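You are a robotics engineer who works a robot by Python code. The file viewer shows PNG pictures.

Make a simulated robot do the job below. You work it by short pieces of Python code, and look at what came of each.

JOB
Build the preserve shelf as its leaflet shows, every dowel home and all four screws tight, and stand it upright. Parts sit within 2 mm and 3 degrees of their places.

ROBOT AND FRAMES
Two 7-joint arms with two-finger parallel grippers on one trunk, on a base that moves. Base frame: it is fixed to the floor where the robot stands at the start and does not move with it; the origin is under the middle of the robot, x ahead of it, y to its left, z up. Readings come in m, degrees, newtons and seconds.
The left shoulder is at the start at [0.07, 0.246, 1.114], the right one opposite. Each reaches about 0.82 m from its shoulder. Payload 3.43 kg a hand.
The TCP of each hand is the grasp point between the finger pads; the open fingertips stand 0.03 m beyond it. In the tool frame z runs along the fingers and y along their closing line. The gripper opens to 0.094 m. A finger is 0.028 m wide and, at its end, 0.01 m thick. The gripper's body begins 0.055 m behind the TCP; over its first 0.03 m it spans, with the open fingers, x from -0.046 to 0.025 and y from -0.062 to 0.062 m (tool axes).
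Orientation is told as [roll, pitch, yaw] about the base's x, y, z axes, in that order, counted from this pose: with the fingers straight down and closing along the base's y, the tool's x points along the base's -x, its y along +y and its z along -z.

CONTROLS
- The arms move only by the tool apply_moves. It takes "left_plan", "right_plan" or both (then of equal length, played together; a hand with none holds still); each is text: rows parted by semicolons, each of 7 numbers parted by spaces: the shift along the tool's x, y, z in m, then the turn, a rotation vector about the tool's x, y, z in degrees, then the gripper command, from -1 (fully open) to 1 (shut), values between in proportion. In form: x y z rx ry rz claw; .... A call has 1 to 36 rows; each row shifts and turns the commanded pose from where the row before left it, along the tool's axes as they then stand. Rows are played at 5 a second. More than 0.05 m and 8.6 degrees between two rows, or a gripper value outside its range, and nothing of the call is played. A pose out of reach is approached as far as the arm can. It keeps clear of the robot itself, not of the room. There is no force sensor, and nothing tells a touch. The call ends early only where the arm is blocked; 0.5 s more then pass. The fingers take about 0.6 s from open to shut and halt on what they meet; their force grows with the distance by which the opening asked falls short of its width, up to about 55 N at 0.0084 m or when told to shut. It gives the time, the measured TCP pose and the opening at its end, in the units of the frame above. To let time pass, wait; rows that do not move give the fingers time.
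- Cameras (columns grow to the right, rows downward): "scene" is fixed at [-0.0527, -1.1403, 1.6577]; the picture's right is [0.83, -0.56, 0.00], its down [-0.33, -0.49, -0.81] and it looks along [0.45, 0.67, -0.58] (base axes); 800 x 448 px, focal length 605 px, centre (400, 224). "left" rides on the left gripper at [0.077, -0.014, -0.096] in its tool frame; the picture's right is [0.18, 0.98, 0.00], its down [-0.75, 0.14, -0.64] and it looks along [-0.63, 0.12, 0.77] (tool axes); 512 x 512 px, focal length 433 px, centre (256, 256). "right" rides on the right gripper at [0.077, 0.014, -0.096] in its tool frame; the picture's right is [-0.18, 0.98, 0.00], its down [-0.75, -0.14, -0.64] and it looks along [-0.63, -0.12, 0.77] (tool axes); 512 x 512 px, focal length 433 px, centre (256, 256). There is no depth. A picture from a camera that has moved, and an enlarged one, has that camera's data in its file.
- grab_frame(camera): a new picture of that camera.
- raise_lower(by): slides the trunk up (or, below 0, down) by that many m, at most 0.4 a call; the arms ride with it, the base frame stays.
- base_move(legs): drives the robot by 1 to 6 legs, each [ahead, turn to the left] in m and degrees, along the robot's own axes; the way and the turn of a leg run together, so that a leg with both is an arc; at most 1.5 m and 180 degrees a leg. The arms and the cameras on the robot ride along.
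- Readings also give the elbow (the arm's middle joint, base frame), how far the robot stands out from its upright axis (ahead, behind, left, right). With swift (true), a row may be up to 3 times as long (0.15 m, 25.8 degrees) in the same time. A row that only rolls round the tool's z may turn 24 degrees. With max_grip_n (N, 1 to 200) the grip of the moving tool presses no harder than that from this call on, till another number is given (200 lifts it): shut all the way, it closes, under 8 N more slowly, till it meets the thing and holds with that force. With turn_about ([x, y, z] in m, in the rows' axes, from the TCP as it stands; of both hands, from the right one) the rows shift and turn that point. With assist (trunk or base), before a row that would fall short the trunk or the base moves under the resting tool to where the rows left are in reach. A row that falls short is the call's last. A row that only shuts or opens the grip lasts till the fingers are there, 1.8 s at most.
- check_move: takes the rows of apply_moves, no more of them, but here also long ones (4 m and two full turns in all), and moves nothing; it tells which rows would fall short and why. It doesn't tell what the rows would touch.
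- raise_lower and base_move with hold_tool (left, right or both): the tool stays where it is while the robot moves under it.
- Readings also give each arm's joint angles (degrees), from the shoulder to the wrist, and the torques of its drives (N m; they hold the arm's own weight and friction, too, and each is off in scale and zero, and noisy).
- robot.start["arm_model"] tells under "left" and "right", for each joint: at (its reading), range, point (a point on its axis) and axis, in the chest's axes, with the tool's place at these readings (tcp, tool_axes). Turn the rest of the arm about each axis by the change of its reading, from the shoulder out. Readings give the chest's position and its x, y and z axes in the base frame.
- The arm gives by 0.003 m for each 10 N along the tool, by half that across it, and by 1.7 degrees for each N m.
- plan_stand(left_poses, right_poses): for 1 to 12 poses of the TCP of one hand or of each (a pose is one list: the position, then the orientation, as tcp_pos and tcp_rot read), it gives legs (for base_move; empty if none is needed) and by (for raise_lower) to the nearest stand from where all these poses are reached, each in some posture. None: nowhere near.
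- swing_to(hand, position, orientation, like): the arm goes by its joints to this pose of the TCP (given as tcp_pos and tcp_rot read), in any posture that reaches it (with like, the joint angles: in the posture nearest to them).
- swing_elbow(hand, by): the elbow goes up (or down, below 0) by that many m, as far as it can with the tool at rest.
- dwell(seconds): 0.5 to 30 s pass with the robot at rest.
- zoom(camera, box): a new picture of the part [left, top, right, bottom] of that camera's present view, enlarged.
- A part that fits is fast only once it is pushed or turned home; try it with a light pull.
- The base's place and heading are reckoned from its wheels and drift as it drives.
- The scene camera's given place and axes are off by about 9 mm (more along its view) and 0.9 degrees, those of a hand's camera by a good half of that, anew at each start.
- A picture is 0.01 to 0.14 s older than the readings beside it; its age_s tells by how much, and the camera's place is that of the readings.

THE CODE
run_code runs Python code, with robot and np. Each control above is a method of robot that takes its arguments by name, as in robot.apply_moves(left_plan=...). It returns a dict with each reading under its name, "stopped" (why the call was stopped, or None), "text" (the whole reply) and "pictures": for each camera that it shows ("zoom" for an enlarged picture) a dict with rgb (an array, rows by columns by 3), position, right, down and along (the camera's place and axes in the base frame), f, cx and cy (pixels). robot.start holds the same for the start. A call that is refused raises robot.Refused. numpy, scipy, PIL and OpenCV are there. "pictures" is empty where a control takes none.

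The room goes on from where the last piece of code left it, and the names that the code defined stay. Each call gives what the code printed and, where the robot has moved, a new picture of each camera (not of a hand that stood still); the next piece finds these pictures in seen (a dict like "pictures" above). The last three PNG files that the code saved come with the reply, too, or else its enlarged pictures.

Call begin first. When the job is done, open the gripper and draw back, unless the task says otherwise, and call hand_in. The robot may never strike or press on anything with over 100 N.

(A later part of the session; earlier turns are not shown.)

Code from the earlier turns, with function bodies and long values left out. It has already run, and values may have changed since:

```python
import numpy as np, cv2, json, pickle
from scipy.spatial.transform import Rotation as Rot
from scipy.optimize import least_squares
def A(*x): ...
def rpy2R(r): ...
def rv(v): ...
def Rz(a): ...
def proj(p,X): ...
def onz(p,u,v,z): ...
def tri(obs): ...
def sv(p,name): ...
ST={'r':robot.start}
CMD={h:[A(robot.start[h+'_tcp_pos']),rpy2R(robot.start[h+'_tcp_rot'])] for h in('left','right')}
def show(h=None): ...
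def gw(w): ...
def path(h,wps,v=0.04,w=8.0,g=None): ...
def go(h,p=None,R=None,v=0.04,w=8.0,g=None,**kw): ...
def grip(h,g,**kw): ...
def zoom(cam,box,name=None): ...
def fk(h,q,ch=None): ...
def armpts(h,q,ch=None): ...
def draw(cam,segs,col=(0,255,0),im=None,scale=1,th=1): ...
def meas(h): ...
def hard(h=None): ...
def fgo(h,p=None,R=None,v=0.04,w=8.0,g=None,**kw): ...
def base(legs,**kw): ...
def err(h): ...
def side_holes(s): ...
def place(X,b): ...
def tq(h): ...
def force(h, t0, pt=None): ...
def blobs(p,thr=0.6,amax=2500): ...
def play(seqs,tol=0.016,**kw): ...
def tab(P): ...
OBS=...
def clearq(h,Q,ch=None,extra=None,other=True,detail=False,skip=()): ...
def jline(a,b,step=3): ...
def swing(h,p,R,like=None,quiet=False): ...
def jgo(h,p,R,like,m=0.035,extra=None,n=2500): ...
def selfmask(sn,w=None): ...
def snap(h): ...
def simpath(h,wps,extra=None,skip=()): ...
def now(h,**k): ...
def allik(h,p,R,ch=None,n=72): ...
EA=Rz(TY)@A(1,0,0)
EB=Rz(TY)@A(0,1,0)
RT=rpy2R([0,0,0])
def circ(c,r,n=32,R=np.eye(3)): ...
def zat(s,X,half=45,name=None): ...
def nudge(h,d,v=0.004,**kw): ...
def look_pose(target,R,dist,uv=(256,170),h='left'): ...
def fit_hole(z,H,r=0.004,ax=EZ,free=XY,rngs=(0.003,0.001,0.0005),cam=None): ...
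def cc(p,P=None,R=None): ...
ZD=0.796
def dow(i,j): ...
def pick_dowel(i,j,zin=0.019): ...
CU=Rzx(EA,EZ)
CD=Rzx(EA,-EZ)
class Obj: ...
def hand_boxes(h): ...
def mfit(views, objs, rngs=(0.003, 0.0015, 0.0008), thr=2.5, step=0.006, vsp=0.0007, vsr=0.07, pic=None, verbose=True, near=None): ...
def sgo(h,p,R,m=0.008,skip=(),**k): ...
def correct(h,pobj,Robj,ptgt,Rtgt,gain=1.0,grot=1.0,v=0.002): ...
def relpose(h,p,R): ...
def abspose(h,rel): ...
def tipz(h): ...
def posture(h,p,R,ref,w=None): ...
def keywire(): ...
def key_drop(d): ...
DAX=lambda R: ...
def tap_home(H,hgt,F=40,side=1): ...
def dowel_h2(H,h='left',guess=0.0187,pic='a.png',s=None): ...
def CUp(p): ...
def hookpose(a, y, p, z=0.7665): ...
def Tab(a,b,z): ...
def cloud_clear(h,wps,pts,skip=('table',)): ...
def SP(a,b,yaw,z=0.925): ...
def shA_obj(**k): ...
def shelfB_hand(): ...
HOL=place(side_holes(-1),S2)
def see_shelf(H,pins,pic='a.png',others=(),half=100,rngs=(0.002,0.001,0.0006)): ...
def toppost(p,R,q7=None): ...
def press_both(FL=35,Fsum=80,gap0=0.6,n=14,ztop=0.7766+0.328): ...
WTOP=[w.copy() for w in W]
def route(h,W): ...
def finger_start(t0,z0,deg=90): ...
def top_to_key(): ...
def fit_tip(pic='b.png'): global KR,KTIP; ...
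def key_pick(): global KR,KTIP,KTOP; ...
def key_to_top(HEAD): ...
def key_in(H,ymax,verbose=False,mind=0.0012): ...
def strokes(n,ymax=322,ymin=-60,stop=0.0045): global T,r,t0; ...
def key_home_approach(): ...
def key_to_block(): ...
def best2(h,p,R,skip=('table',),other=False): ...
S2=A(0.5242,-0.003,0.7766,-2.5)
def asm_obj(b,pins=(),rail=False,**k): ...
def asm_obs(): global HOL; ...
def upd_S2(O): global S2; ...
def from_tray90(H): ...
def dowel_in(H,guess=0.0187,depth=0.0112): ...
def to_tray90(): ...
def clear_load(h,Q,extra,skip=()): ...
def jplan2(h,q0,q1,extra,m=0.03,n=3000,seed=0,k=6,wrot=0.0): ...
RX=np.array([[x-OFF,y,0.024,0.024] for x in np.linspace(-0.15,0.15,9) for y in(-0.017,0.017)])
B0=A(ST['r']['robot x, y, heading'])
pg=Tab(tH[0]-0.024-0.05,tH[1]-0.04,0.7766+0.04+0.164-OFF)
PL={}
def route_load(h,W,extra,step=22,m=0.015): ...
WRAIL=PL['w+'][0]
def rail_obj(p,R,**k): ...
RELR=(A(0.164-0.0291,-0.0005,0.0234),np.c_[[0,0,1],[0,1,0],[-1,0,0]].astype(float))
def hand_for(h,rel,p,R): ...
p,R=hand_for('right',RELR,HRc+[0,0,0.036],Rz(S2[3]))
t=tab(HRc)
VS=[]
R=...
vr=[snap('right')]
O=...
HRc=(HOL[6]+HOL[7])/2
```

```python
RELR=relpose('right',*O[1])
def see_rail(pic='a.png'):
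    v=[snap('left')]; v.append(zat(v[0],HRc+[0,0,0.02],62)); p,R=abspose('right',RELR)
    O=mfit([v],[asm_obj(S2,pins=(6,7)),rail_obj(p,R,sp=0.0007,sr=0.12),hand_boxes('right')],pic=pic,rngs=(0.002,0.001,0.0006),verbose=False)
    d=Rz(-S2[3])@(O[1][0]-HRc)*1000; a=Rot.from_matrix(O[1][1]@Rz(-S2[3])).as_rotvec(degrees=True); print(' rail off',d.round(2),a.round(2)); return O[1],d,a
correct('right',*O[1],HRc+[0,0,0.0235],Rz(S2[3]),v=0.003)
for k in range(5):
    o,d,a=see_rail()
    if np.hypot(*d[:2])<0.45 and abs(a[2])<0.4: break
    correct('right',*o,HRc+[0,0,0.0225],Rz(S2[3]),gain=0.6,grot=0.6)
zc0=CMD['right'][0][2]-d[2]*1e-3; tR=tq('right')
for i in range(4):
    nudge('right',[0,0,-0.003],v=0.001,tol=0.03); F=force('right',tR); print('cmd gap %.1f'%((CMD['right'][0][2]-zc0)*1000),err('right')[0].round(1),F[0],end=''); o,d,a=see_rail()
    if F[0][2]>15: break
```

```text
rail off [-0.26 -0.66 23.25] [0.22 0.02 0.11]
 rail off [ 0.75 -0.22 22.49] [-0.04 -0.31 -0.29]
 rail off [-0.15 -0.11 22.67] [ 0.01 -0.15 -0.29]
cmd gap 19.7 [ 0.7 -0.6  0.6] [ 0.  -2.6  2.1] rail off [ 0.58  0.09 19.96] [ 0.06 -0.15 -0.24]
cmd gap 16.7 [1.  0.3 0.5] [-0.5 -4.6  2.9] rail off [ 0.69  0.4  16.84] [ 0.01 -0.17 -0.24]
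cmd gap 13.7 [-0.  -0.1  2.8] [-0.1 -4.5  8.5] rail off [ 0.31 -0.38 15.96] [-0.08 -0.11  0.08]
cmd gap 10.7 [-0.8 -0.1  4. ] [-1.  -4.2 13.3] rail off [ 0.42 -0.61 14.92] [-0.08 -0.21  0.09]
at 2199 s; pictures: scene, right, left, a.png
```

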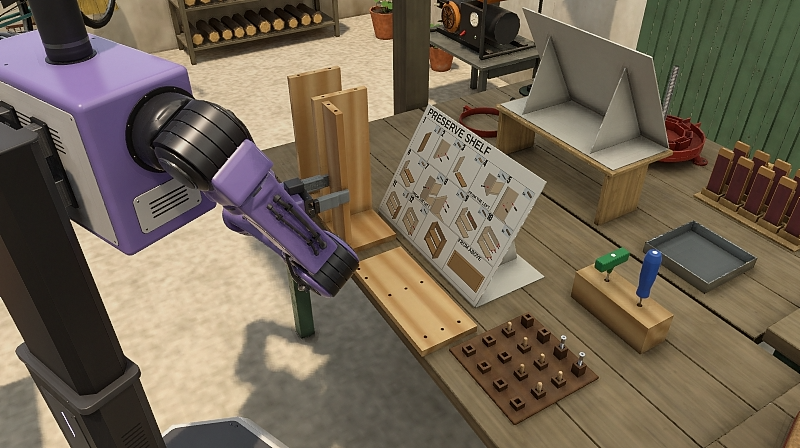

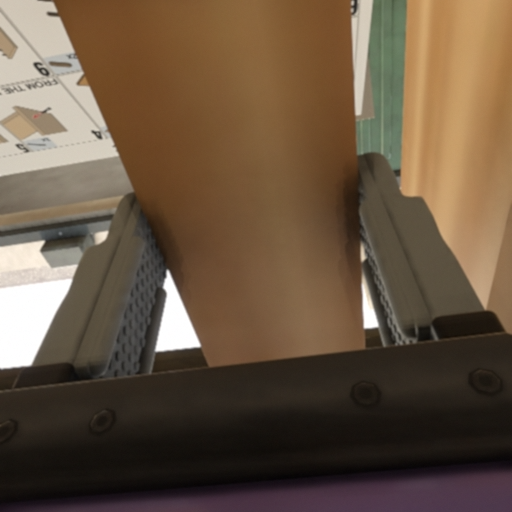

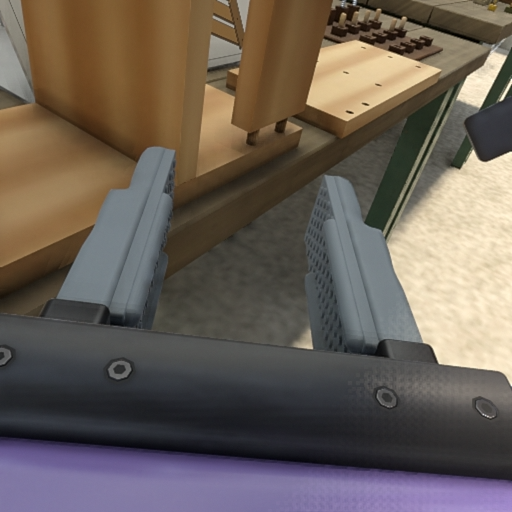

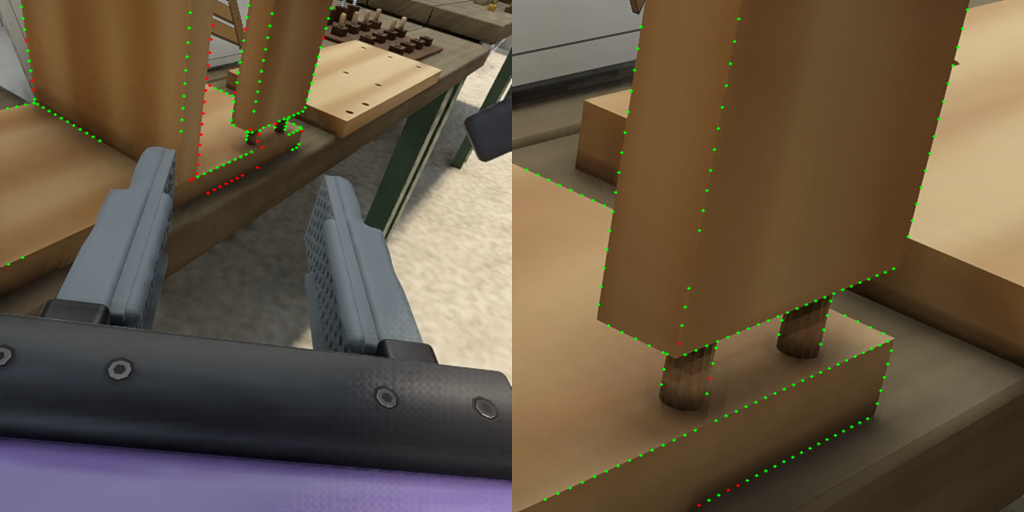

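```python
for i in range(5):
    nudge('right',[0,0,-0.0033],v=0.001,tol=0.03); F=force('right',tR); print('cmd gap %.1f'%((CMD['right'][0][2]-zc0)*1000),err('right')[0].round(1),F[0],end=''); o,d,a=see_rail()
    if F[0][2]>28: break
OBS['rail']=(A(t[0]-0.01,t[1]-0.036,0.76),A(t[0]+0.01,t[1]+0.036,1.105+d[2]*1e-3))
for yaw in (0,180):
    print(yaw); best2('left',HRc+[0,0,0.328+0.03],rpy2R([0,0,yaw+S2[3]]),skip=('table','rail'),other=True)
```

```text
cmd gap 7.4 [-0.3 -0.3  6.3] [-1.9 -5.3 19. ] rail off [ 0.54 -0.79 13.63] [-0.06 -0.31  0.04]
cmd gap 4.1 [-0.4 -0.6  9.5] [-2.  -7.2 24.6] rail off [ 0.48 -0.73 12.53] [-0.16 -0.35  0.06]
cmd gap 0.8 [-0.4  0.5 10.8] [-2.4 -9.  29.2] rail off [ 0.64 -0.62 11.36] [-0.24 -0.58 -0.04]
0
    s- w- [  87.   -4.  105.   70.  -51. -130.   96.] marg 19.0 clear 0.036
    s- w+ [ 76.  -9. 120.  70.   2. 150. 163.] marg 9.0 clear 0.036
180
    s- w- [  87.   -4.  105.   70.  -51. -130.  -84.] marg 19.0 clear 0.036
    s- w+ [ 87.  -4. 105.  70.  35. 130.   2.] marg 19.0 clear 0.036
at 2201 s; pictures: scene, right, left, a.png
```

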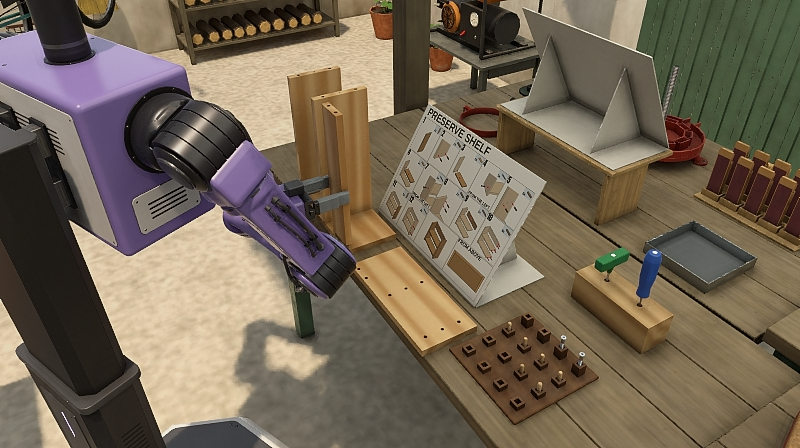

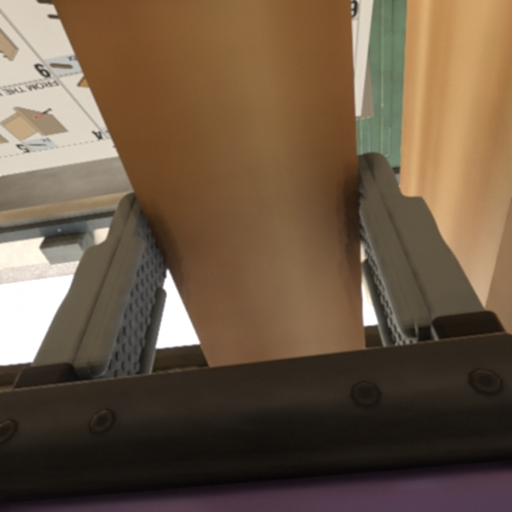

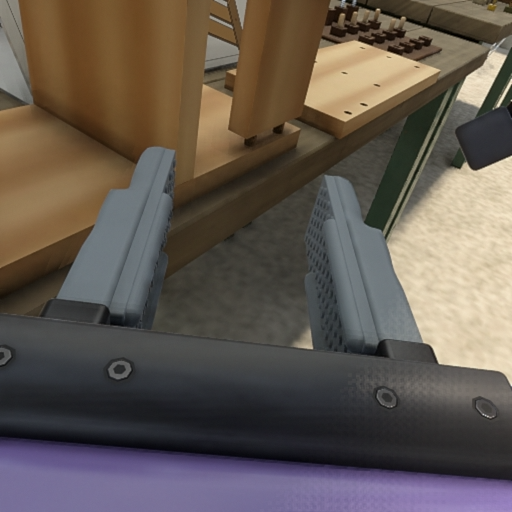

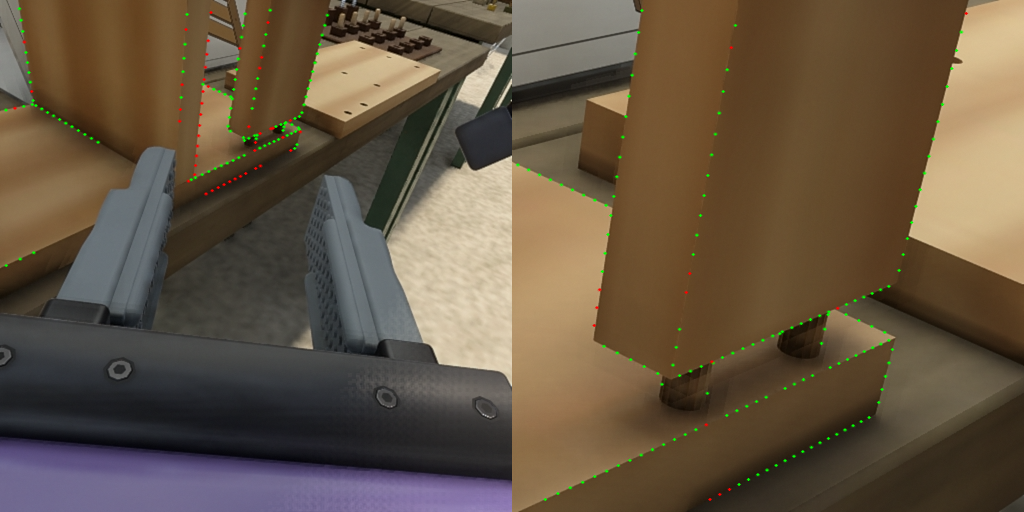

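```python
RLT=rpy2R([0,0,S2[3]]); pt=HRc+[0,0,0.328+0.0114+0.0295+0.04]
Q=allik('left',pt,RLT,n=72); 
for q in Q[(Q[:,5]<0)&(Q[:,1]<90)][::2]: print(q.round(),clearq('left',q).round(3),armpts('left',q)[3].round(2))
```

```text
[ 105.   -4.   91.   66.  -36. -119.   87.] [0.034] [0.23 0.13 1.33]
[ 111.   -4.   83.   66.  -31. -111.   82.] [0.034] [0.22 0.12 1.36]
[ 117.   -5.   76.   66.  -26. -105.   77.] [0.034] [0.21 0.12 1.38]
[122.  -7.  68.  66. -20. -99.  71.] [0.034] [0.2  0.11 1.4 ]
[127.  -9.  61.  66. -13. -95.  65.] [0.034] [0.19 0.09 1.42]
[132. -12.  54.  66.  -5. -91.  59.] [0.034] [0.18 0.07 1.43]
[137. -16.  47.  66.   4. -88.  54.] [0.034] [0.17 0.05 1.44]
[141. -20.  40.  66.  13. -86.  48.] [0.034] [0.16 0.03 1.45]
[  83.  -10.  121.   66.  -43. -157.  114.] [0.034] [0.24 0.1  1.24]
[  88.   -7.  114.   66.  -44. -145.  105.] [0.034] [0.24 0.12 1.26]
[  93.   -5.  107.   66.  -43. -135.   99.] [0.034] [0.24 0.12 1.28]
[  99.   -4.   99.   66.  -40. -126.   93.] [0.034] [0.23 0.13 1.31]
at 2201 s; pictures: none, as the robot has not moved
```

```python
sgo('left',A(0.28,0.17,0.88),Rz(-30)@CU); grip('left',1)
pm=A(0.38,0.02,1.22); q1=posture('left',pm,RLT,[135,5,60,90,-10,-95,65]); jgo('left',pm,RLT,q1,m=0.05,n=3000)
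sgo('left',pt,RLT,v=0.02); print(ST['r']['left_joint angles'],now('left'),force('right',tR)[0])
s=snap('left'); TOP=HRc+[0,0,0.328+0.0114]; z=zat(s,TOP,110); sv(draw(cc(z),[circ(TOP+Rz(S2[3])@A(0,y,0),0.004) for y in(-.018,.018)]),'a.png')
```

```text
goal [139.  19.  59.  97. -17. -93.  63.] 0.0002 {'leaflet': 0.404, 'table': 0.412, 'tray': 0.639, 'tools': 0.687, 'post': 0.604, 'riser': 0.598, 'bench': 0.937, 's1': 0.457, 'shA': 0.139, 'shB': 0.108, 'rail': 0.125, 'chest': 0.137, 'col': 0.174, 'other': 0.226}
plan clear 0.054 want 0.05 tcp box [0.28 0.02 0.88] [0.38 0.17 1.22]
left q [139.1, 19.1, 58.7, 97.2, -17.3, -92.5, 63.5]
[127.3, -8.7, 61.9, 66.8, -13.3, -95.3, 66.2] {'leaflet': 0.312, 'table': 0.372, 'tray': 0.511, 'tools': 0.537, 'post': 0.62, 'riser': 0.51, 'bench': 0.805, 's1': 0.379, 'shA': 0.202, 'shB': 0.083, 'rail': 0.034, 'chest': 0.076, 'col': 0.122, 'other': 0.201} [-1.4 -4.9 25.2]
at 2214 s; pictures: scene, right, left, a.png
```

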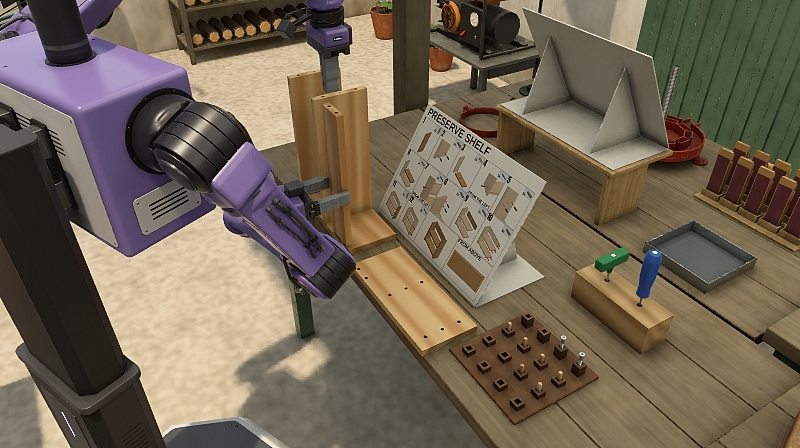

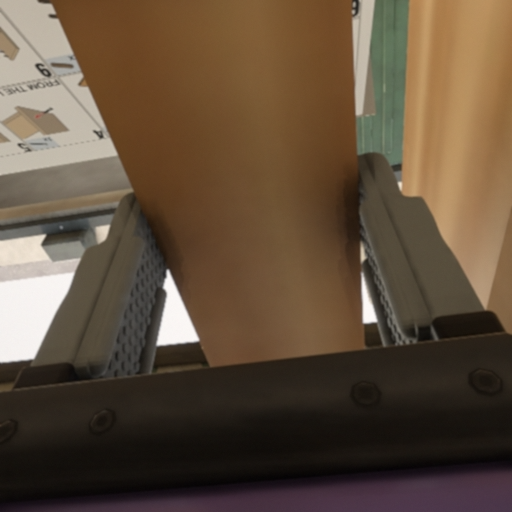

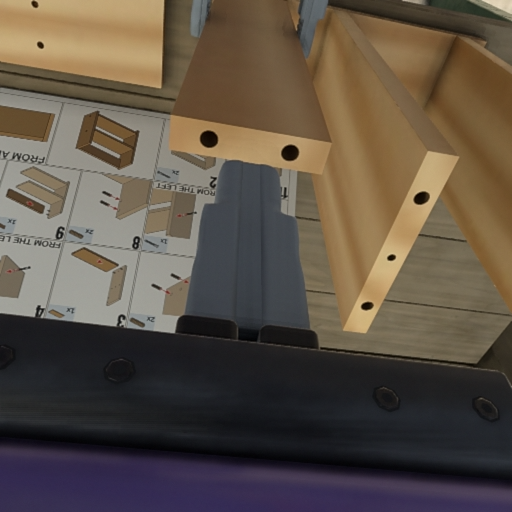

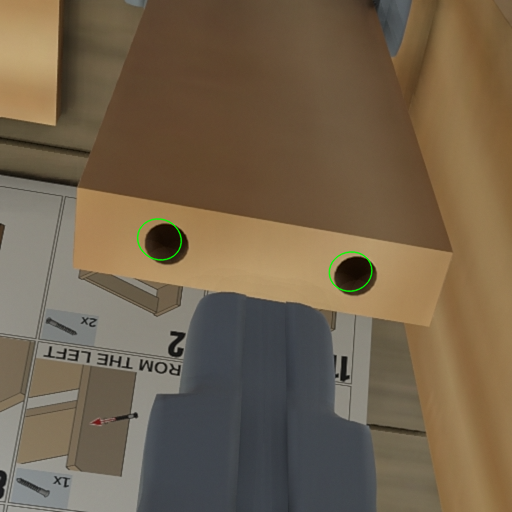

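```python
fgo('left',TOP+[0.001,0.001,0.0295+0.004],RLT,v=0.006); fgo('left',TOP+[0.001,0.001,0.0295+0.002],RLT,v=0.002)
tL=tq('left'); zr0=meas('right')[0][2]
def both2(dl,dr):
    play({'left':path('left',[(CMD['left'][0]-[0,0,dl],None)],v=0.0015),'right':path('right',[(CMD['right'][0]-[0,0,dr],None)],v=0.0015)},tol=0.04)
    fl,fr=force('left',tL)[0],force('right',tR)[0]
    print('L',fl,err('left')[0].round(1),'R',fr,err('right')[0].round(1),'sum',round(fl[2]+fr[2]),'gap %.1f'%((tipz('left')-0.7766-0.328)*1000),'right moved %.1f'%((meas('right')[0][2]-zr0)*1000)); return fl[2],fr[2]
fl,fr=0,force('right',tR)[0][2]
for k in range(14):
    dr=np.clip((35-fr)/2800+0.0008,0,0.003); dl=np.clip((74-fl-fr)/2200,0.001,0.005)
    fl,fr=both2(dl,dr)
    if fl+fr>71 or err('left')[0][2]>21: break
zoom('scene',[300,205,400,270],'b.png')
```

```text
L [-1.7  0.7  0.4] [-1.2 -0.9  1.7] R [-2.7 -5.9 32.7] [ 0.8 -0.1 12.3] sum 33 gap 10.1 right moved -0.9
L [-2.9  0.8 10. ] [-1.3 -0.7  4.5] R [ 0.1 -7.6 32.8] [-0.2  0.4 11.9] sum 43 gap 7.9 right moved -2.9
L [-2.9  1.1 16. ] [-1.8  0.4  9.1] R [ 0.9 -8.  34. ] [-0.3  0.  12.9] sum 50 gap 7.5 right moved -3.5
L [-2.3 -0.5 23.9] [-1.6 -0.9 12.2] R [ 2.8 -6.  31.8] [ 0.1 -0.4 12.5] sum 56 gap 5.6 right moved -5.0
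L [-6.5  2.1 29.5] [-1.8 -0.7 15.2] R [ 3.4 -3.9 31.3] [-0.1  0.4 12.4] sum 61 gap 3.6 right moved -7.1
L [-7.1  2.3 36. ] [-1.1  0.2 18.9] R [ 3.7 -3.2 31.7] [ 0.7  0.4 13.8] sum 68 gap 2.3 right moved -7.8
L [-4.4  1.9 40.1] [-2.6 -1.2 19.7] R [ 4.5 -5.1 32.4] [-0.7 -0.8 13.7] sum 72 gap 0.2 right moved -9.9
at 2224 s; pictures: scene, right, left, b.png
```

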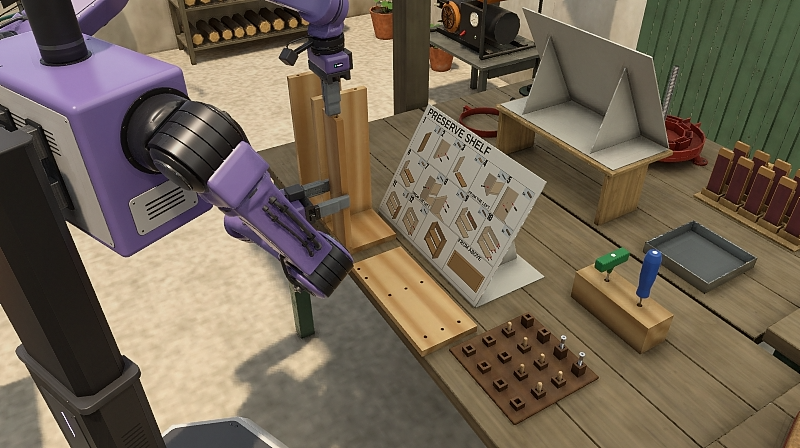

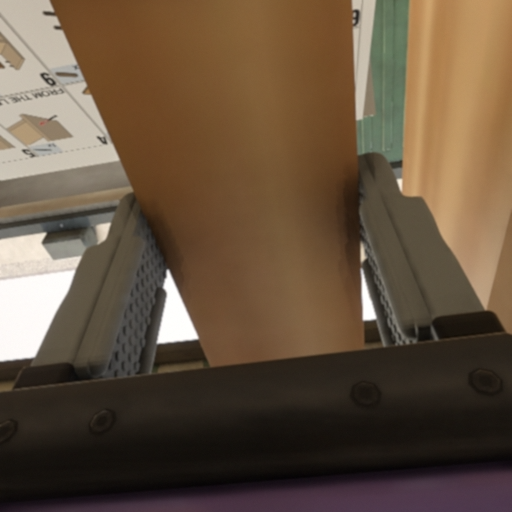

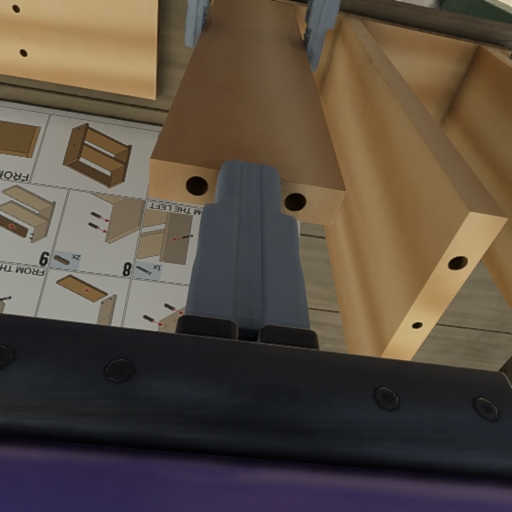

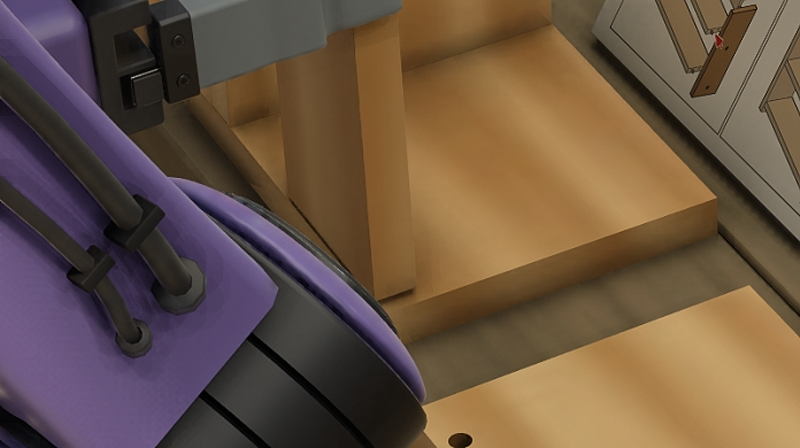

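```python
ims=[]
for k in range(4):
    fl,fr=both2(0.0007 if err('left')[0][2]<20.5 else 0.0,0.0017); z1=zoom('scene',[335,240,367,258]); ims.append(z1['rgb'])
    if fl+fr>80: break
sv(np.concatenate([ims[0],ims[-1]],1),'b.png')
```

```text
L [-6.1  3.4 39.5] [-3.  -0.6 20. ] R [ 1.9 -9.  38.2] [-0.8 -0.9 14.8] sum 78 gap -0.1 right moved -10.5
L [-4.7  2.2 41.3] [-1.9 -1.1 20.6] R [ 4.5 -7.  39. ] [ 0.2 -0.2 15.7] sum 80 gap -0.3 right moved -11.3
at 2225 s; pictures: scene, b.png
```

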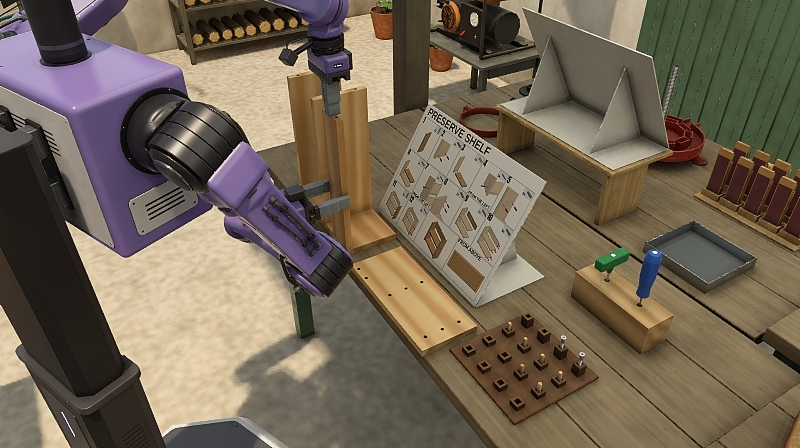

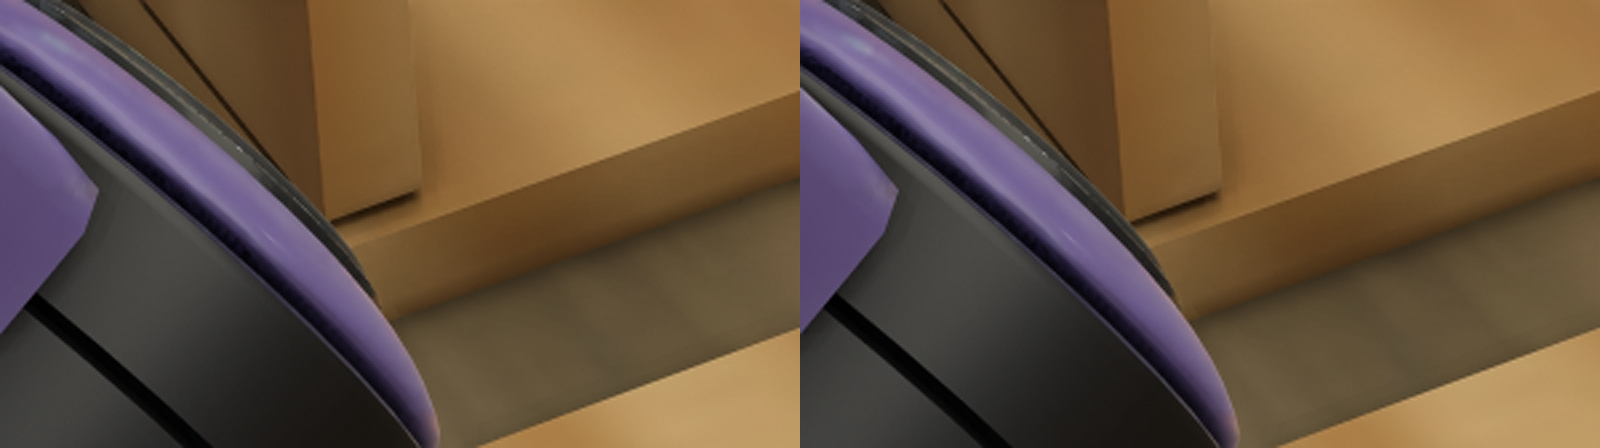

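```python
ims=[]
for k in range(3):
    fl,fr=both2(0.0005 if err('left')[0][2]<21 else 0.0,0.0012); z1=zoom('scene',[335,240,367,258]); ims.append(z1['rgb'])
    if fl+fr>85: break
sv(np.concatenate([ims[0],ims[-1]],1),'b.png')
```

```text
L [-3.   2.1 40.8] [-1.9 -1.2 21. ] R [ 3.9 -7.4 40.4] [-0.1 -0.  16.5] sum 81 gap -0.4 right moved -11.7
L [-1.3  2.3 40.5] [-2.2 -0.7 21.4] R [  1.6 -10.6  43.2] [ 0.8  0.6 18.1] sum 84 gap -0.5 right moved -11.3
L [-2.4  3.  39.8] [-2.1 -0.8 21.6] R [ 3.9 -9.4 44.7] [ 0.6  0.8 19. ] sum 84 gap -0.2 right moved -11.6
at 2226 s; pictures: scene, b.png
```

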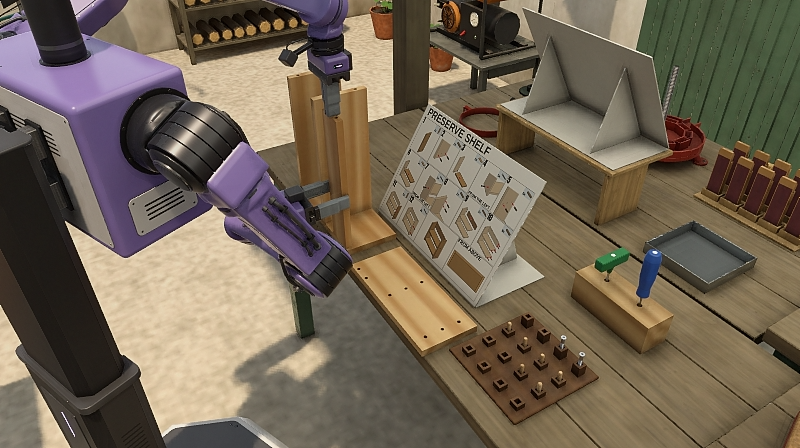

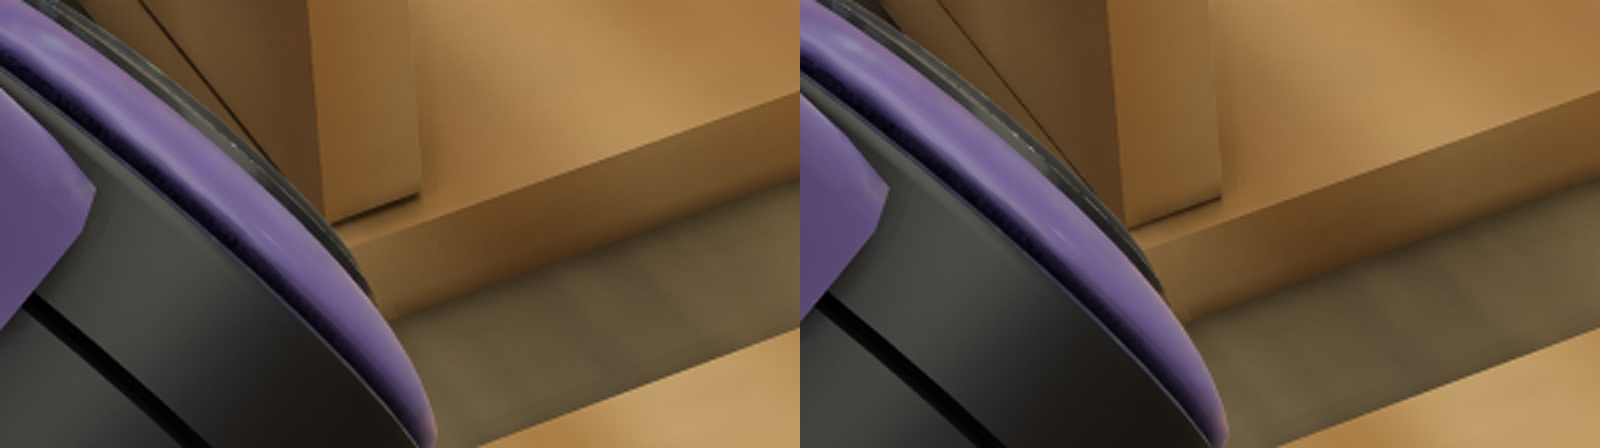

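```python
play({h:path(h,[([CMD[h][0][0],CMD[h][0][1],meas(h)[0][2]+(0.004 if h=='left' else 0)],None)],v=0.003) for h in('left','right')},tol=0.04)
print(force('right',tR)[0],force('left',tL)[0])
grip('right',gw(0.09)); go('right'); fgo('right',CMD['right'][0]-EA*0.04,None,v=0.006); nudge('left',[0,0,0.06],v=0.01)
fgo('right',CMD['right'][0]-EA*0.04+[0,-0.03,0],None,v=0.015)
OBS['rail']=(A(t[0]-0.01,t[1]-0.036,0.76),A(t[0]+0.01,t[1]+0.036,1.105))
z1=zoom('scene',[280,60,400,270],'b.png')
```

```text
[ 1.1 -2.4 -0.7] [ 1.   0.4 -1.2]
at 2236 s; pictures: scene, right, left, b.png
```

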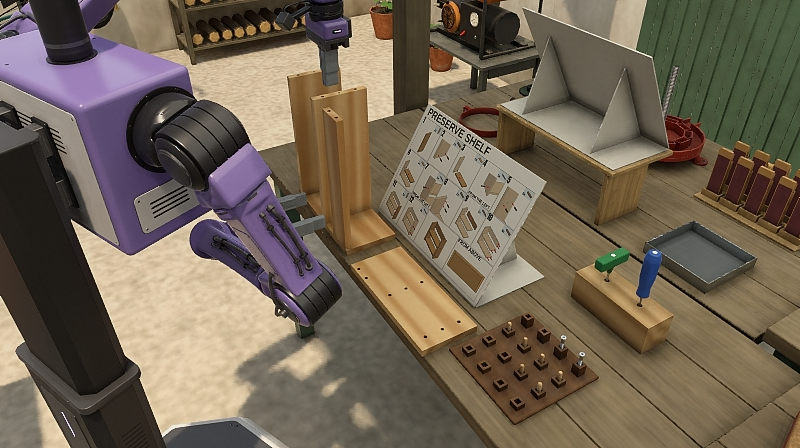

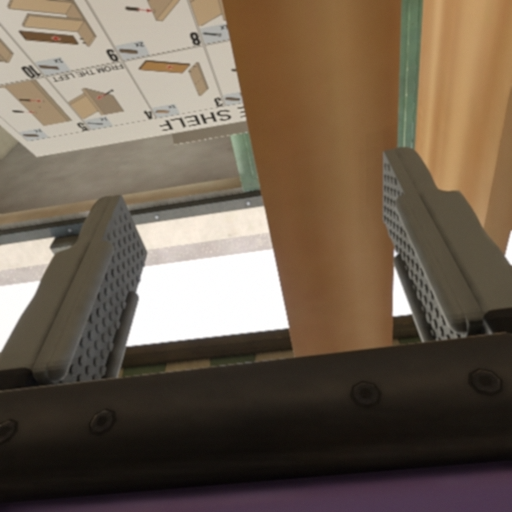

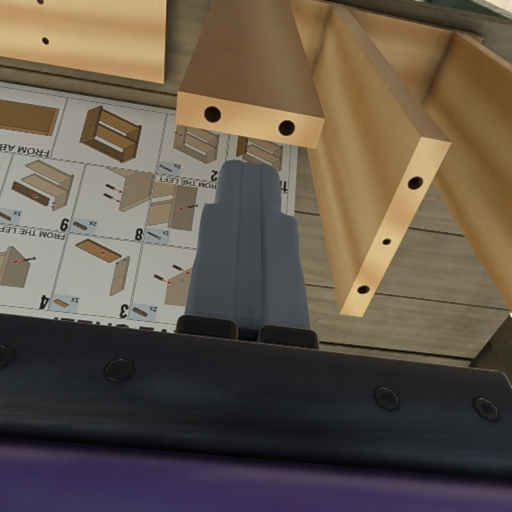

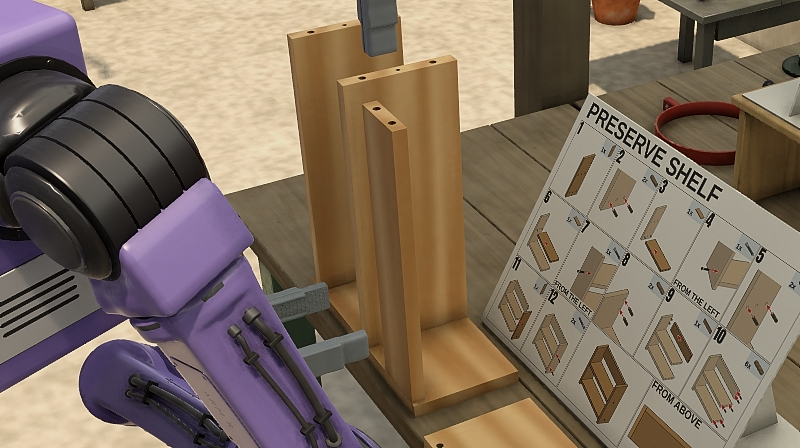

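```python
grip('left',-1)
IDX=[0,2,3,5,6,7]; ZE=0.7766+0.328
def survey(s,z=ZE,idx=IDX):
    out={}
    for i in idx:
        X=A(HOL[i][0],HOL[i][1],z); u=proj(cc(s),X)
        if u.min()<15 or u.max()>497 or selfmask(s)[int(u[1]),int(u[0])]: continue
        zz=zat(s,X,43)
        try:
            c,n,m=fit_hole(zz,X,0.004,rngs=(0.004,0.0012,0.0006))
            if n>30 and m<0.15: out[i]=(c,zz)
        except RuntimeError: pass
    return out
def pattern(P):
    idx=list(P); X=side_holes(-1)[idx]; W=np.array([P[i] for i in idx])
    r=least_squares(lambda b:(place(X,[b[0],b[1],0,b[2]])-W)[:,:2].ravel()*1e3,S2[[0,1,3]],x_scale=[1e-3,1e-3,0.3])
    print('pattern',r.x,'resid',dict(zip(idx,(-r.fun.reshape(-1,2)).round(2).tolist()))); return r.x
SV=[]
for p in ([0.44,-0.01,1.30],[0.46,0.04,1.28],[0.42,-0.06,1.31]):
    sgo('left',A(p),RLT); s=snap('left'); o=survey(s); SV.append(o); pattern({i:v[0] for i,v in o.items()})
for i in IDX:
    ob=[(cc(o[i][1]),*proj(cc(o[i][1]),o[i][0])) for o in SV if i in o]
    if len(ob)>1: print(i,tri(ob))
```

```text
pattern [ 0.5242 -0.0004 -3.6107] resid {0: [-0.03, -0.05], 3: [-0.01, -0.18], 5: [-0.17, -0.18], 6: [0.1, 0.17], 7: [0.11, 0.23]}
pattern [ 0.5226 -0.0009 -3.5997] resid {0: [0.01, -0.0], 2: [-0.08, -0.04], 3: [0.02, -0.06], 5: [-0.06, -0.11], 6: [0.11, 0.22]}
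pattern [ 0.5241 -0.0013 -3.5508] resid {0: [-0.08, -0.47], 3: [-0.01, -0.12], 5: [-0.22, -0.2], 6: [0.15, 0.36], 7: [0.16, 0.43]}
0 (array([0.4923, 0.1242, 1.1025]), [5.8, 8.6, 4.7])
3 (array([ 0.4827, -0.0164,  1.1043]), [6.0, 9.1, 4.4])
5 (array([ 0.5627, -0.0215,  1.104 ]), [4.7, 6.2, 3.0])
6 (array([ 0.4609, -0.0887,  1.1051]), [6.7, 10.5, 5.0])
7 (array([ 0.4608, -0.1257,  1.1008]), [0.9, 0.8])
at 2240 s; pictures: scene, left, 3215_zoom.png, 3216_zoom.png, 3217_zoom.png
```

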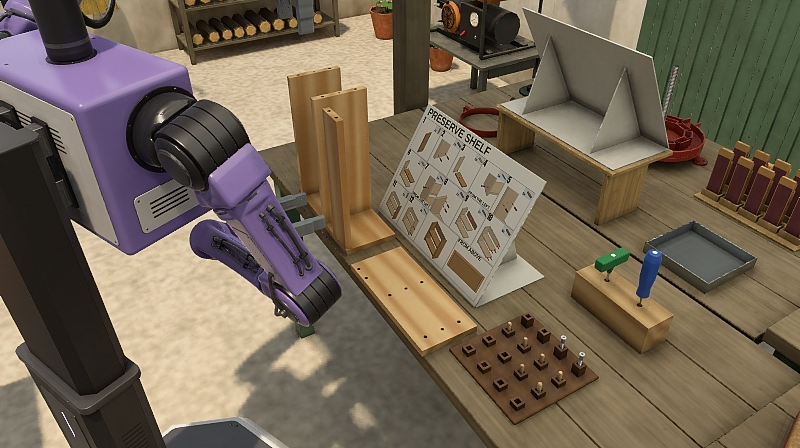

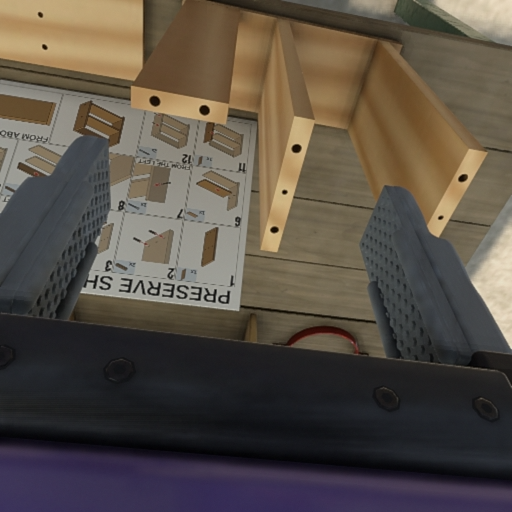

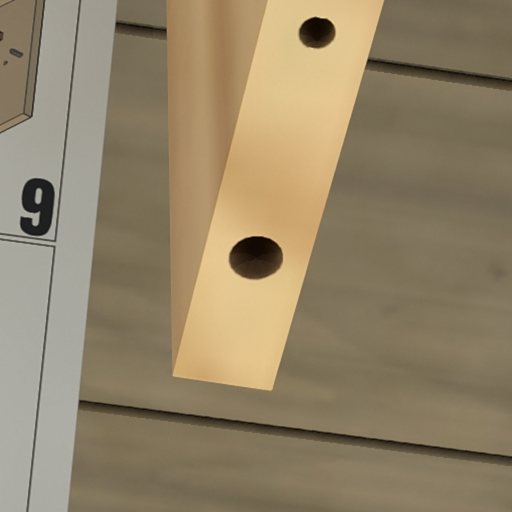

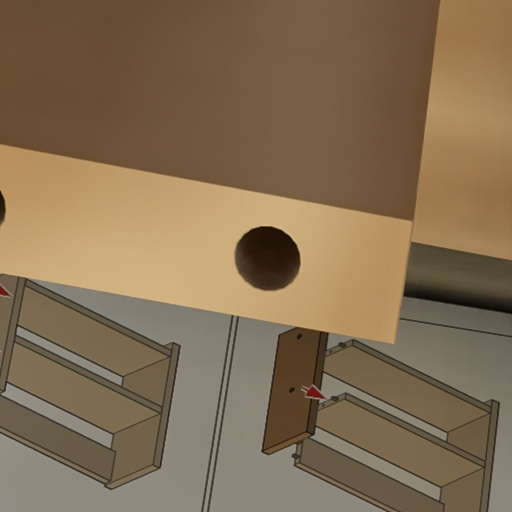

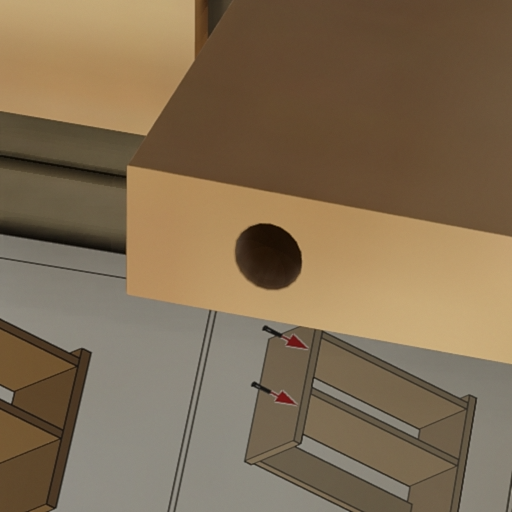

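```python
S2=A(0.5237,-0.0009,0.7766,-3.59); asm_obs(); t=tab((HOL[6]+HOL[7])/2); OBS['rail']=(A(t[0]-0.01,t[1]-0.036,0.76),A(t[0]+0.01,t[1]+0.036,1.105))
sgo('left',A(0.36,0.15,1.26),rpy2R([0,0,-40])); sgo('left',A(0.30,0.32,1.2),rpy2R([0,0,-90])); print(ST['r']['left_joint angles'])
E0=np.zeros((0,4)); E1=np.array([[0,0,0,0.01]])
route_load('right',WRAIL[::-1],E1,step=35); grip('right',gw(0.022))
sgo('right',A(0.38,-0.55,0.90),RT); print(ST['r']['right_joint angles'])
b=A(ST['r']['robot x, y, heading']); print(b,B0)
base([[np.hypot(*(B0-b)[:2])-0.002,0.4]]); show()
```

```text
[120.0, 68.4, 76.2, 101.0, -30.9, -127.8, -32.4]
right q [133.7, 34.3, -20.2, 135.8, 28.2, 14.6, -140.5] 0.0896
[133.6, 26.7, -40.9, 124.6, 74.6, -16.8, -90.9]
[-0.0261 -0.1788 20.2   ] [ 0.1281 -0.1218 20.7   ]
base [0.1268, -0.1172, 21.0]
left [0.4508 0.3806 1.201 ] [0.1, 0.0, -89.7] w 0.0941 q [118.7, 68.7, 77.6, 101.3, -31.4, -127.8, -32.1] tq [10.76, -3.72, 10.28, -2.36, 0.17, -0.11, 0.03]
right [ 0.5352 -0.4896  0.8994] [0.0, 0.2, 0.4] w 0.0222 q [133.9, 27.1, -40.9, 124.6, 74.6, -16.4, -91.5] tq [8.84, -5.96, -2.09, -1.72, 0.04, -0.01, 0.08]
at 2261 s; pictures: scene, right, left
```

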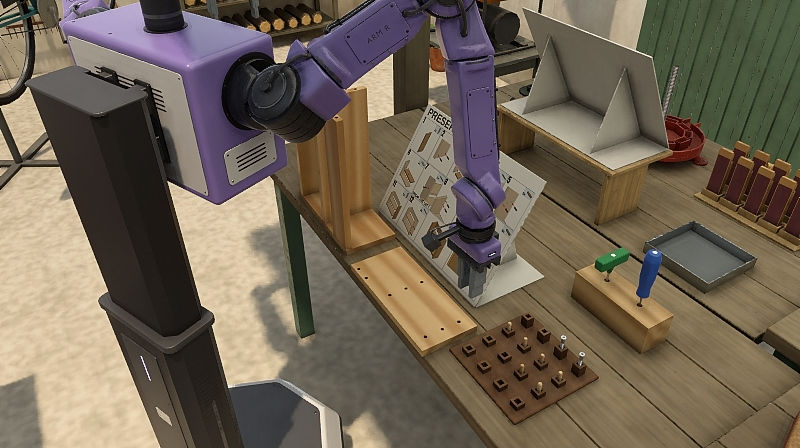

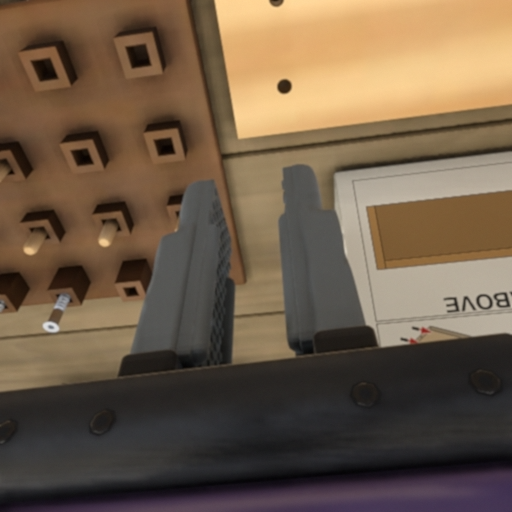

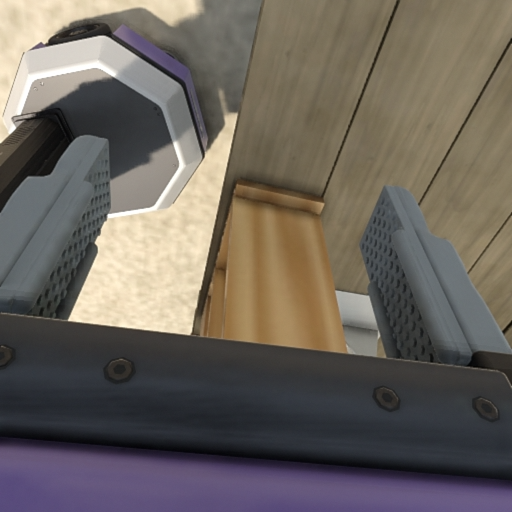

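```python
R=rpy2R([0,-10,-93]); sgo('left',A(0.50,0.14,1.27),R); s=snap('left'); 
print({i:(onz(cc(s),*b[:2],ZE)).round(4) for i,b in enumerate(blobs(s))})
o=survey(s); x=pattern({i:v[0] for i,v in o.items()}); sv(draw(cc(s),[circ(A(*HOL[i][:2],ZE),0.004) for i in IDX]),'a.png')
sgo('right',A(0.55,-0.62,0.89),RT,skip=('tray',)); s=snap('right'); sv(draw(cc(s),[circ(dow(i,j),0.004) for i,j in((1,2),(1,3),(2,0),(2,1),(2,2),(2,3))]),'b.png')
```

```text
{0: array([0.4934, 0.124 , 1.1046]), 1: array([0.5332, 0.1213, 1.1046]), 2: array([0.5732, 0.1188, 1.1046]), 3: array([0.6105, 0.0322, 1.1046]), 4: array([ 0.4843, -0.0165,  1.1046]), 5: array([ 0.4663, -0.0467,  1.1046]), 6: array([ 0.5243, -0.0191,  1.1046]), 7: array([ 0.5642, -0.0215,  1.1046]), 8: array([ 0.5347, -0.0391,  1.1046]), 9: array([ 0.4626, -0.0892,  1.1046]), 10: array([ 0.496 , -0.0966,  1.1046]), 11: array([ 0.5592, -0.1044,  1.1046]), 12: array([ 0.4601, -0.1257,  1.1046]), 13: array([ 0.6007, -0.1021,  1.1046]), 14: array([ 0.5619, -0.1264,  1.1046]), 15: array([ 0.5602, -0.1491,  1.1046])}
pattern [ 0.5254 -0.0009 -3.6553] resid {0: [0.13, 0.55], 2: [0.05, 0.43], 3: [0.02, -0.01], 5: [0.06, -0.15], 6: [-0.11, -0.28], 7: [-0.16, -0.54]}
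at 2265 s; pictures: scene, right, left, a.png, b.png
```

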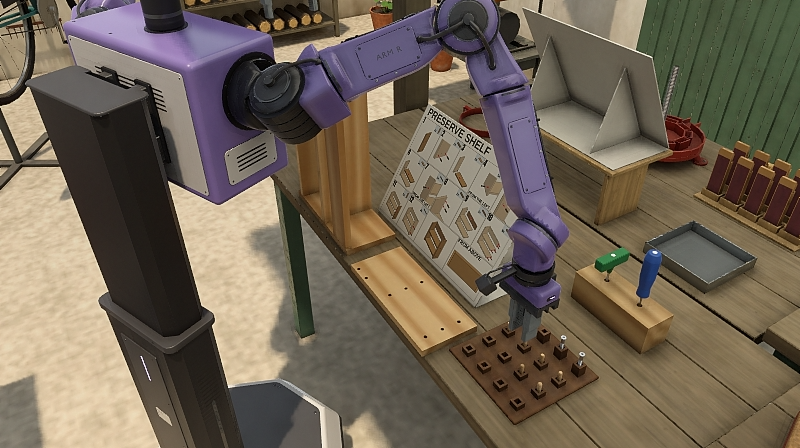

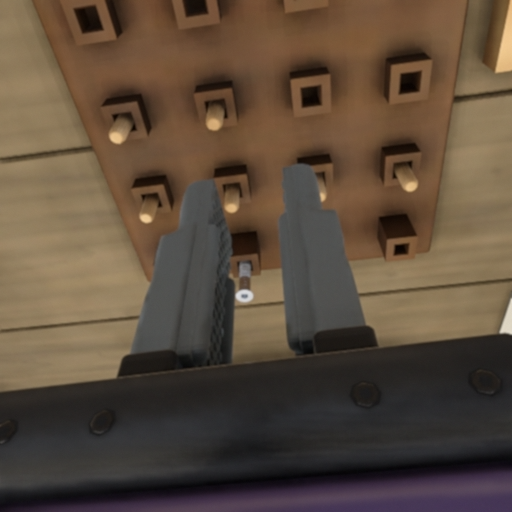

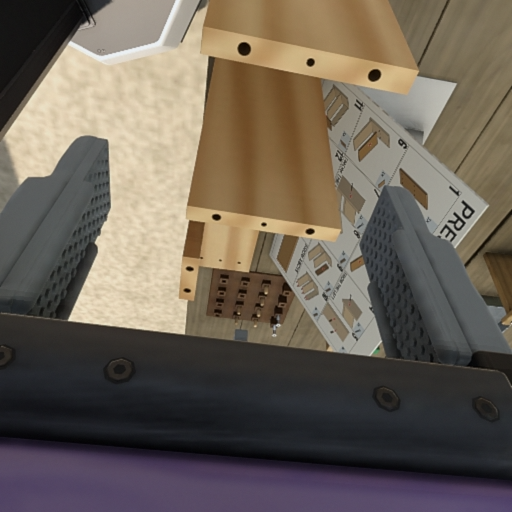

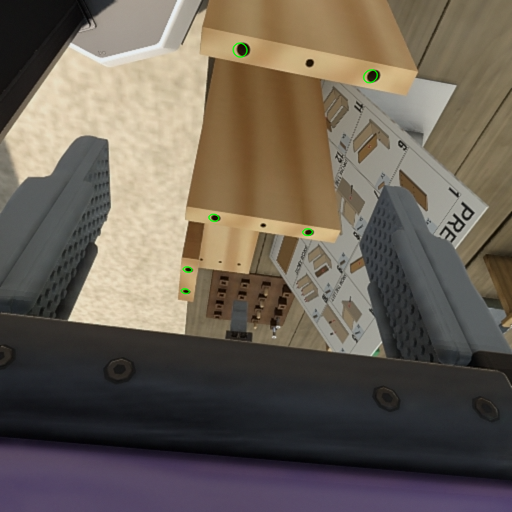

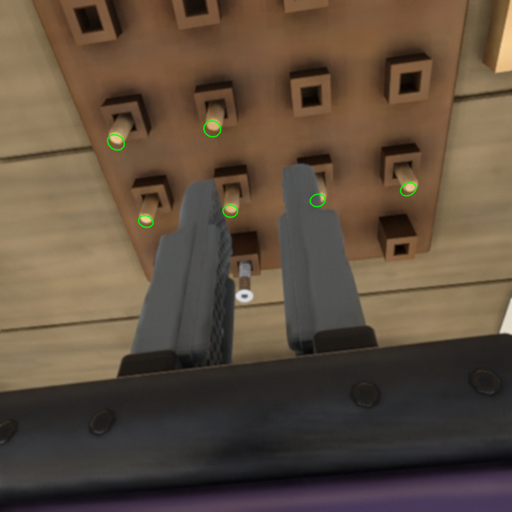

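```python
S2=A(0.5252,-0.0009,0.7766,-3.62); asm_obs(); t=tab((HOL[6]+HOL[7])/2); OBS['rail']=(A(t[0]-0.01,t[1]-0.036,0.76),A(t[0]+0.01,t[1]+0.036,1.105))
HT=HOL+[0,0,0.328]
DOFF=A(-0.0017,0.0003,0)
def dow(i,j): return A(0.5955,-0.5945,ZD)+DOFF+Rz(-2.6)@A((i-2)*0.048,-(j-1)*0.048,0)
RLs=rpy2R([0,-32,-93.6]); PLs=look_pose(A(0.525,0.02,1.11),RLs,0.41,(256,200)); print(PLs)
sgo('left',A(0.51,0.30,1.26),rpy2R([0,-20,-93.6])); sgo('left',PLs,RLs); print(ST['r']['left_joint angles'],now('left'))
pick_dowel(1,2); sgo('right',A(0.57,-0.56,0.95),RT,skip=('tray',)); print(ST['r']['right_joint angles'])
DX=np.array([[0,0,0.042,0.008]])
for a,b in zip([A(ST['r']['right_joint angles'])]+WTOP[::-1],WTOP[::-1]): print(clearq('right',jline(a,b),extra=DX).min().round(3),end=' ')
```

```text
[0.5117 0.2623 1.2433]
[114.0, 54.7, 81.8, 87.3, -5.2, -118.0, -36.6] {'leaflet': 0.271, 'table': 0.433, 'tray': 0.85, 'tools': 0.839, 'post': 0.366, 'riser': 0.459, 'bench': 1.209, 's1': 0.616, 'shA': 0.156, 'shB': 0.272, 'rail': 0.333, 'chest': 0.203, 'col': 0.245, 'other': 0.57}
picked at [ 0.5427 -0.6386  0.796 ] t [-0.6 -1.3 39.2] [-0.6 -0.2 19.5] w 0.006
[131.8, 21.7, -52.9, 115.0, 66.8, -37.1, -73.6]
0.077 0.075 0.07 0.075 0.104 0.099
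at 2276 s; pictures: scene, right, left, pick.png
```

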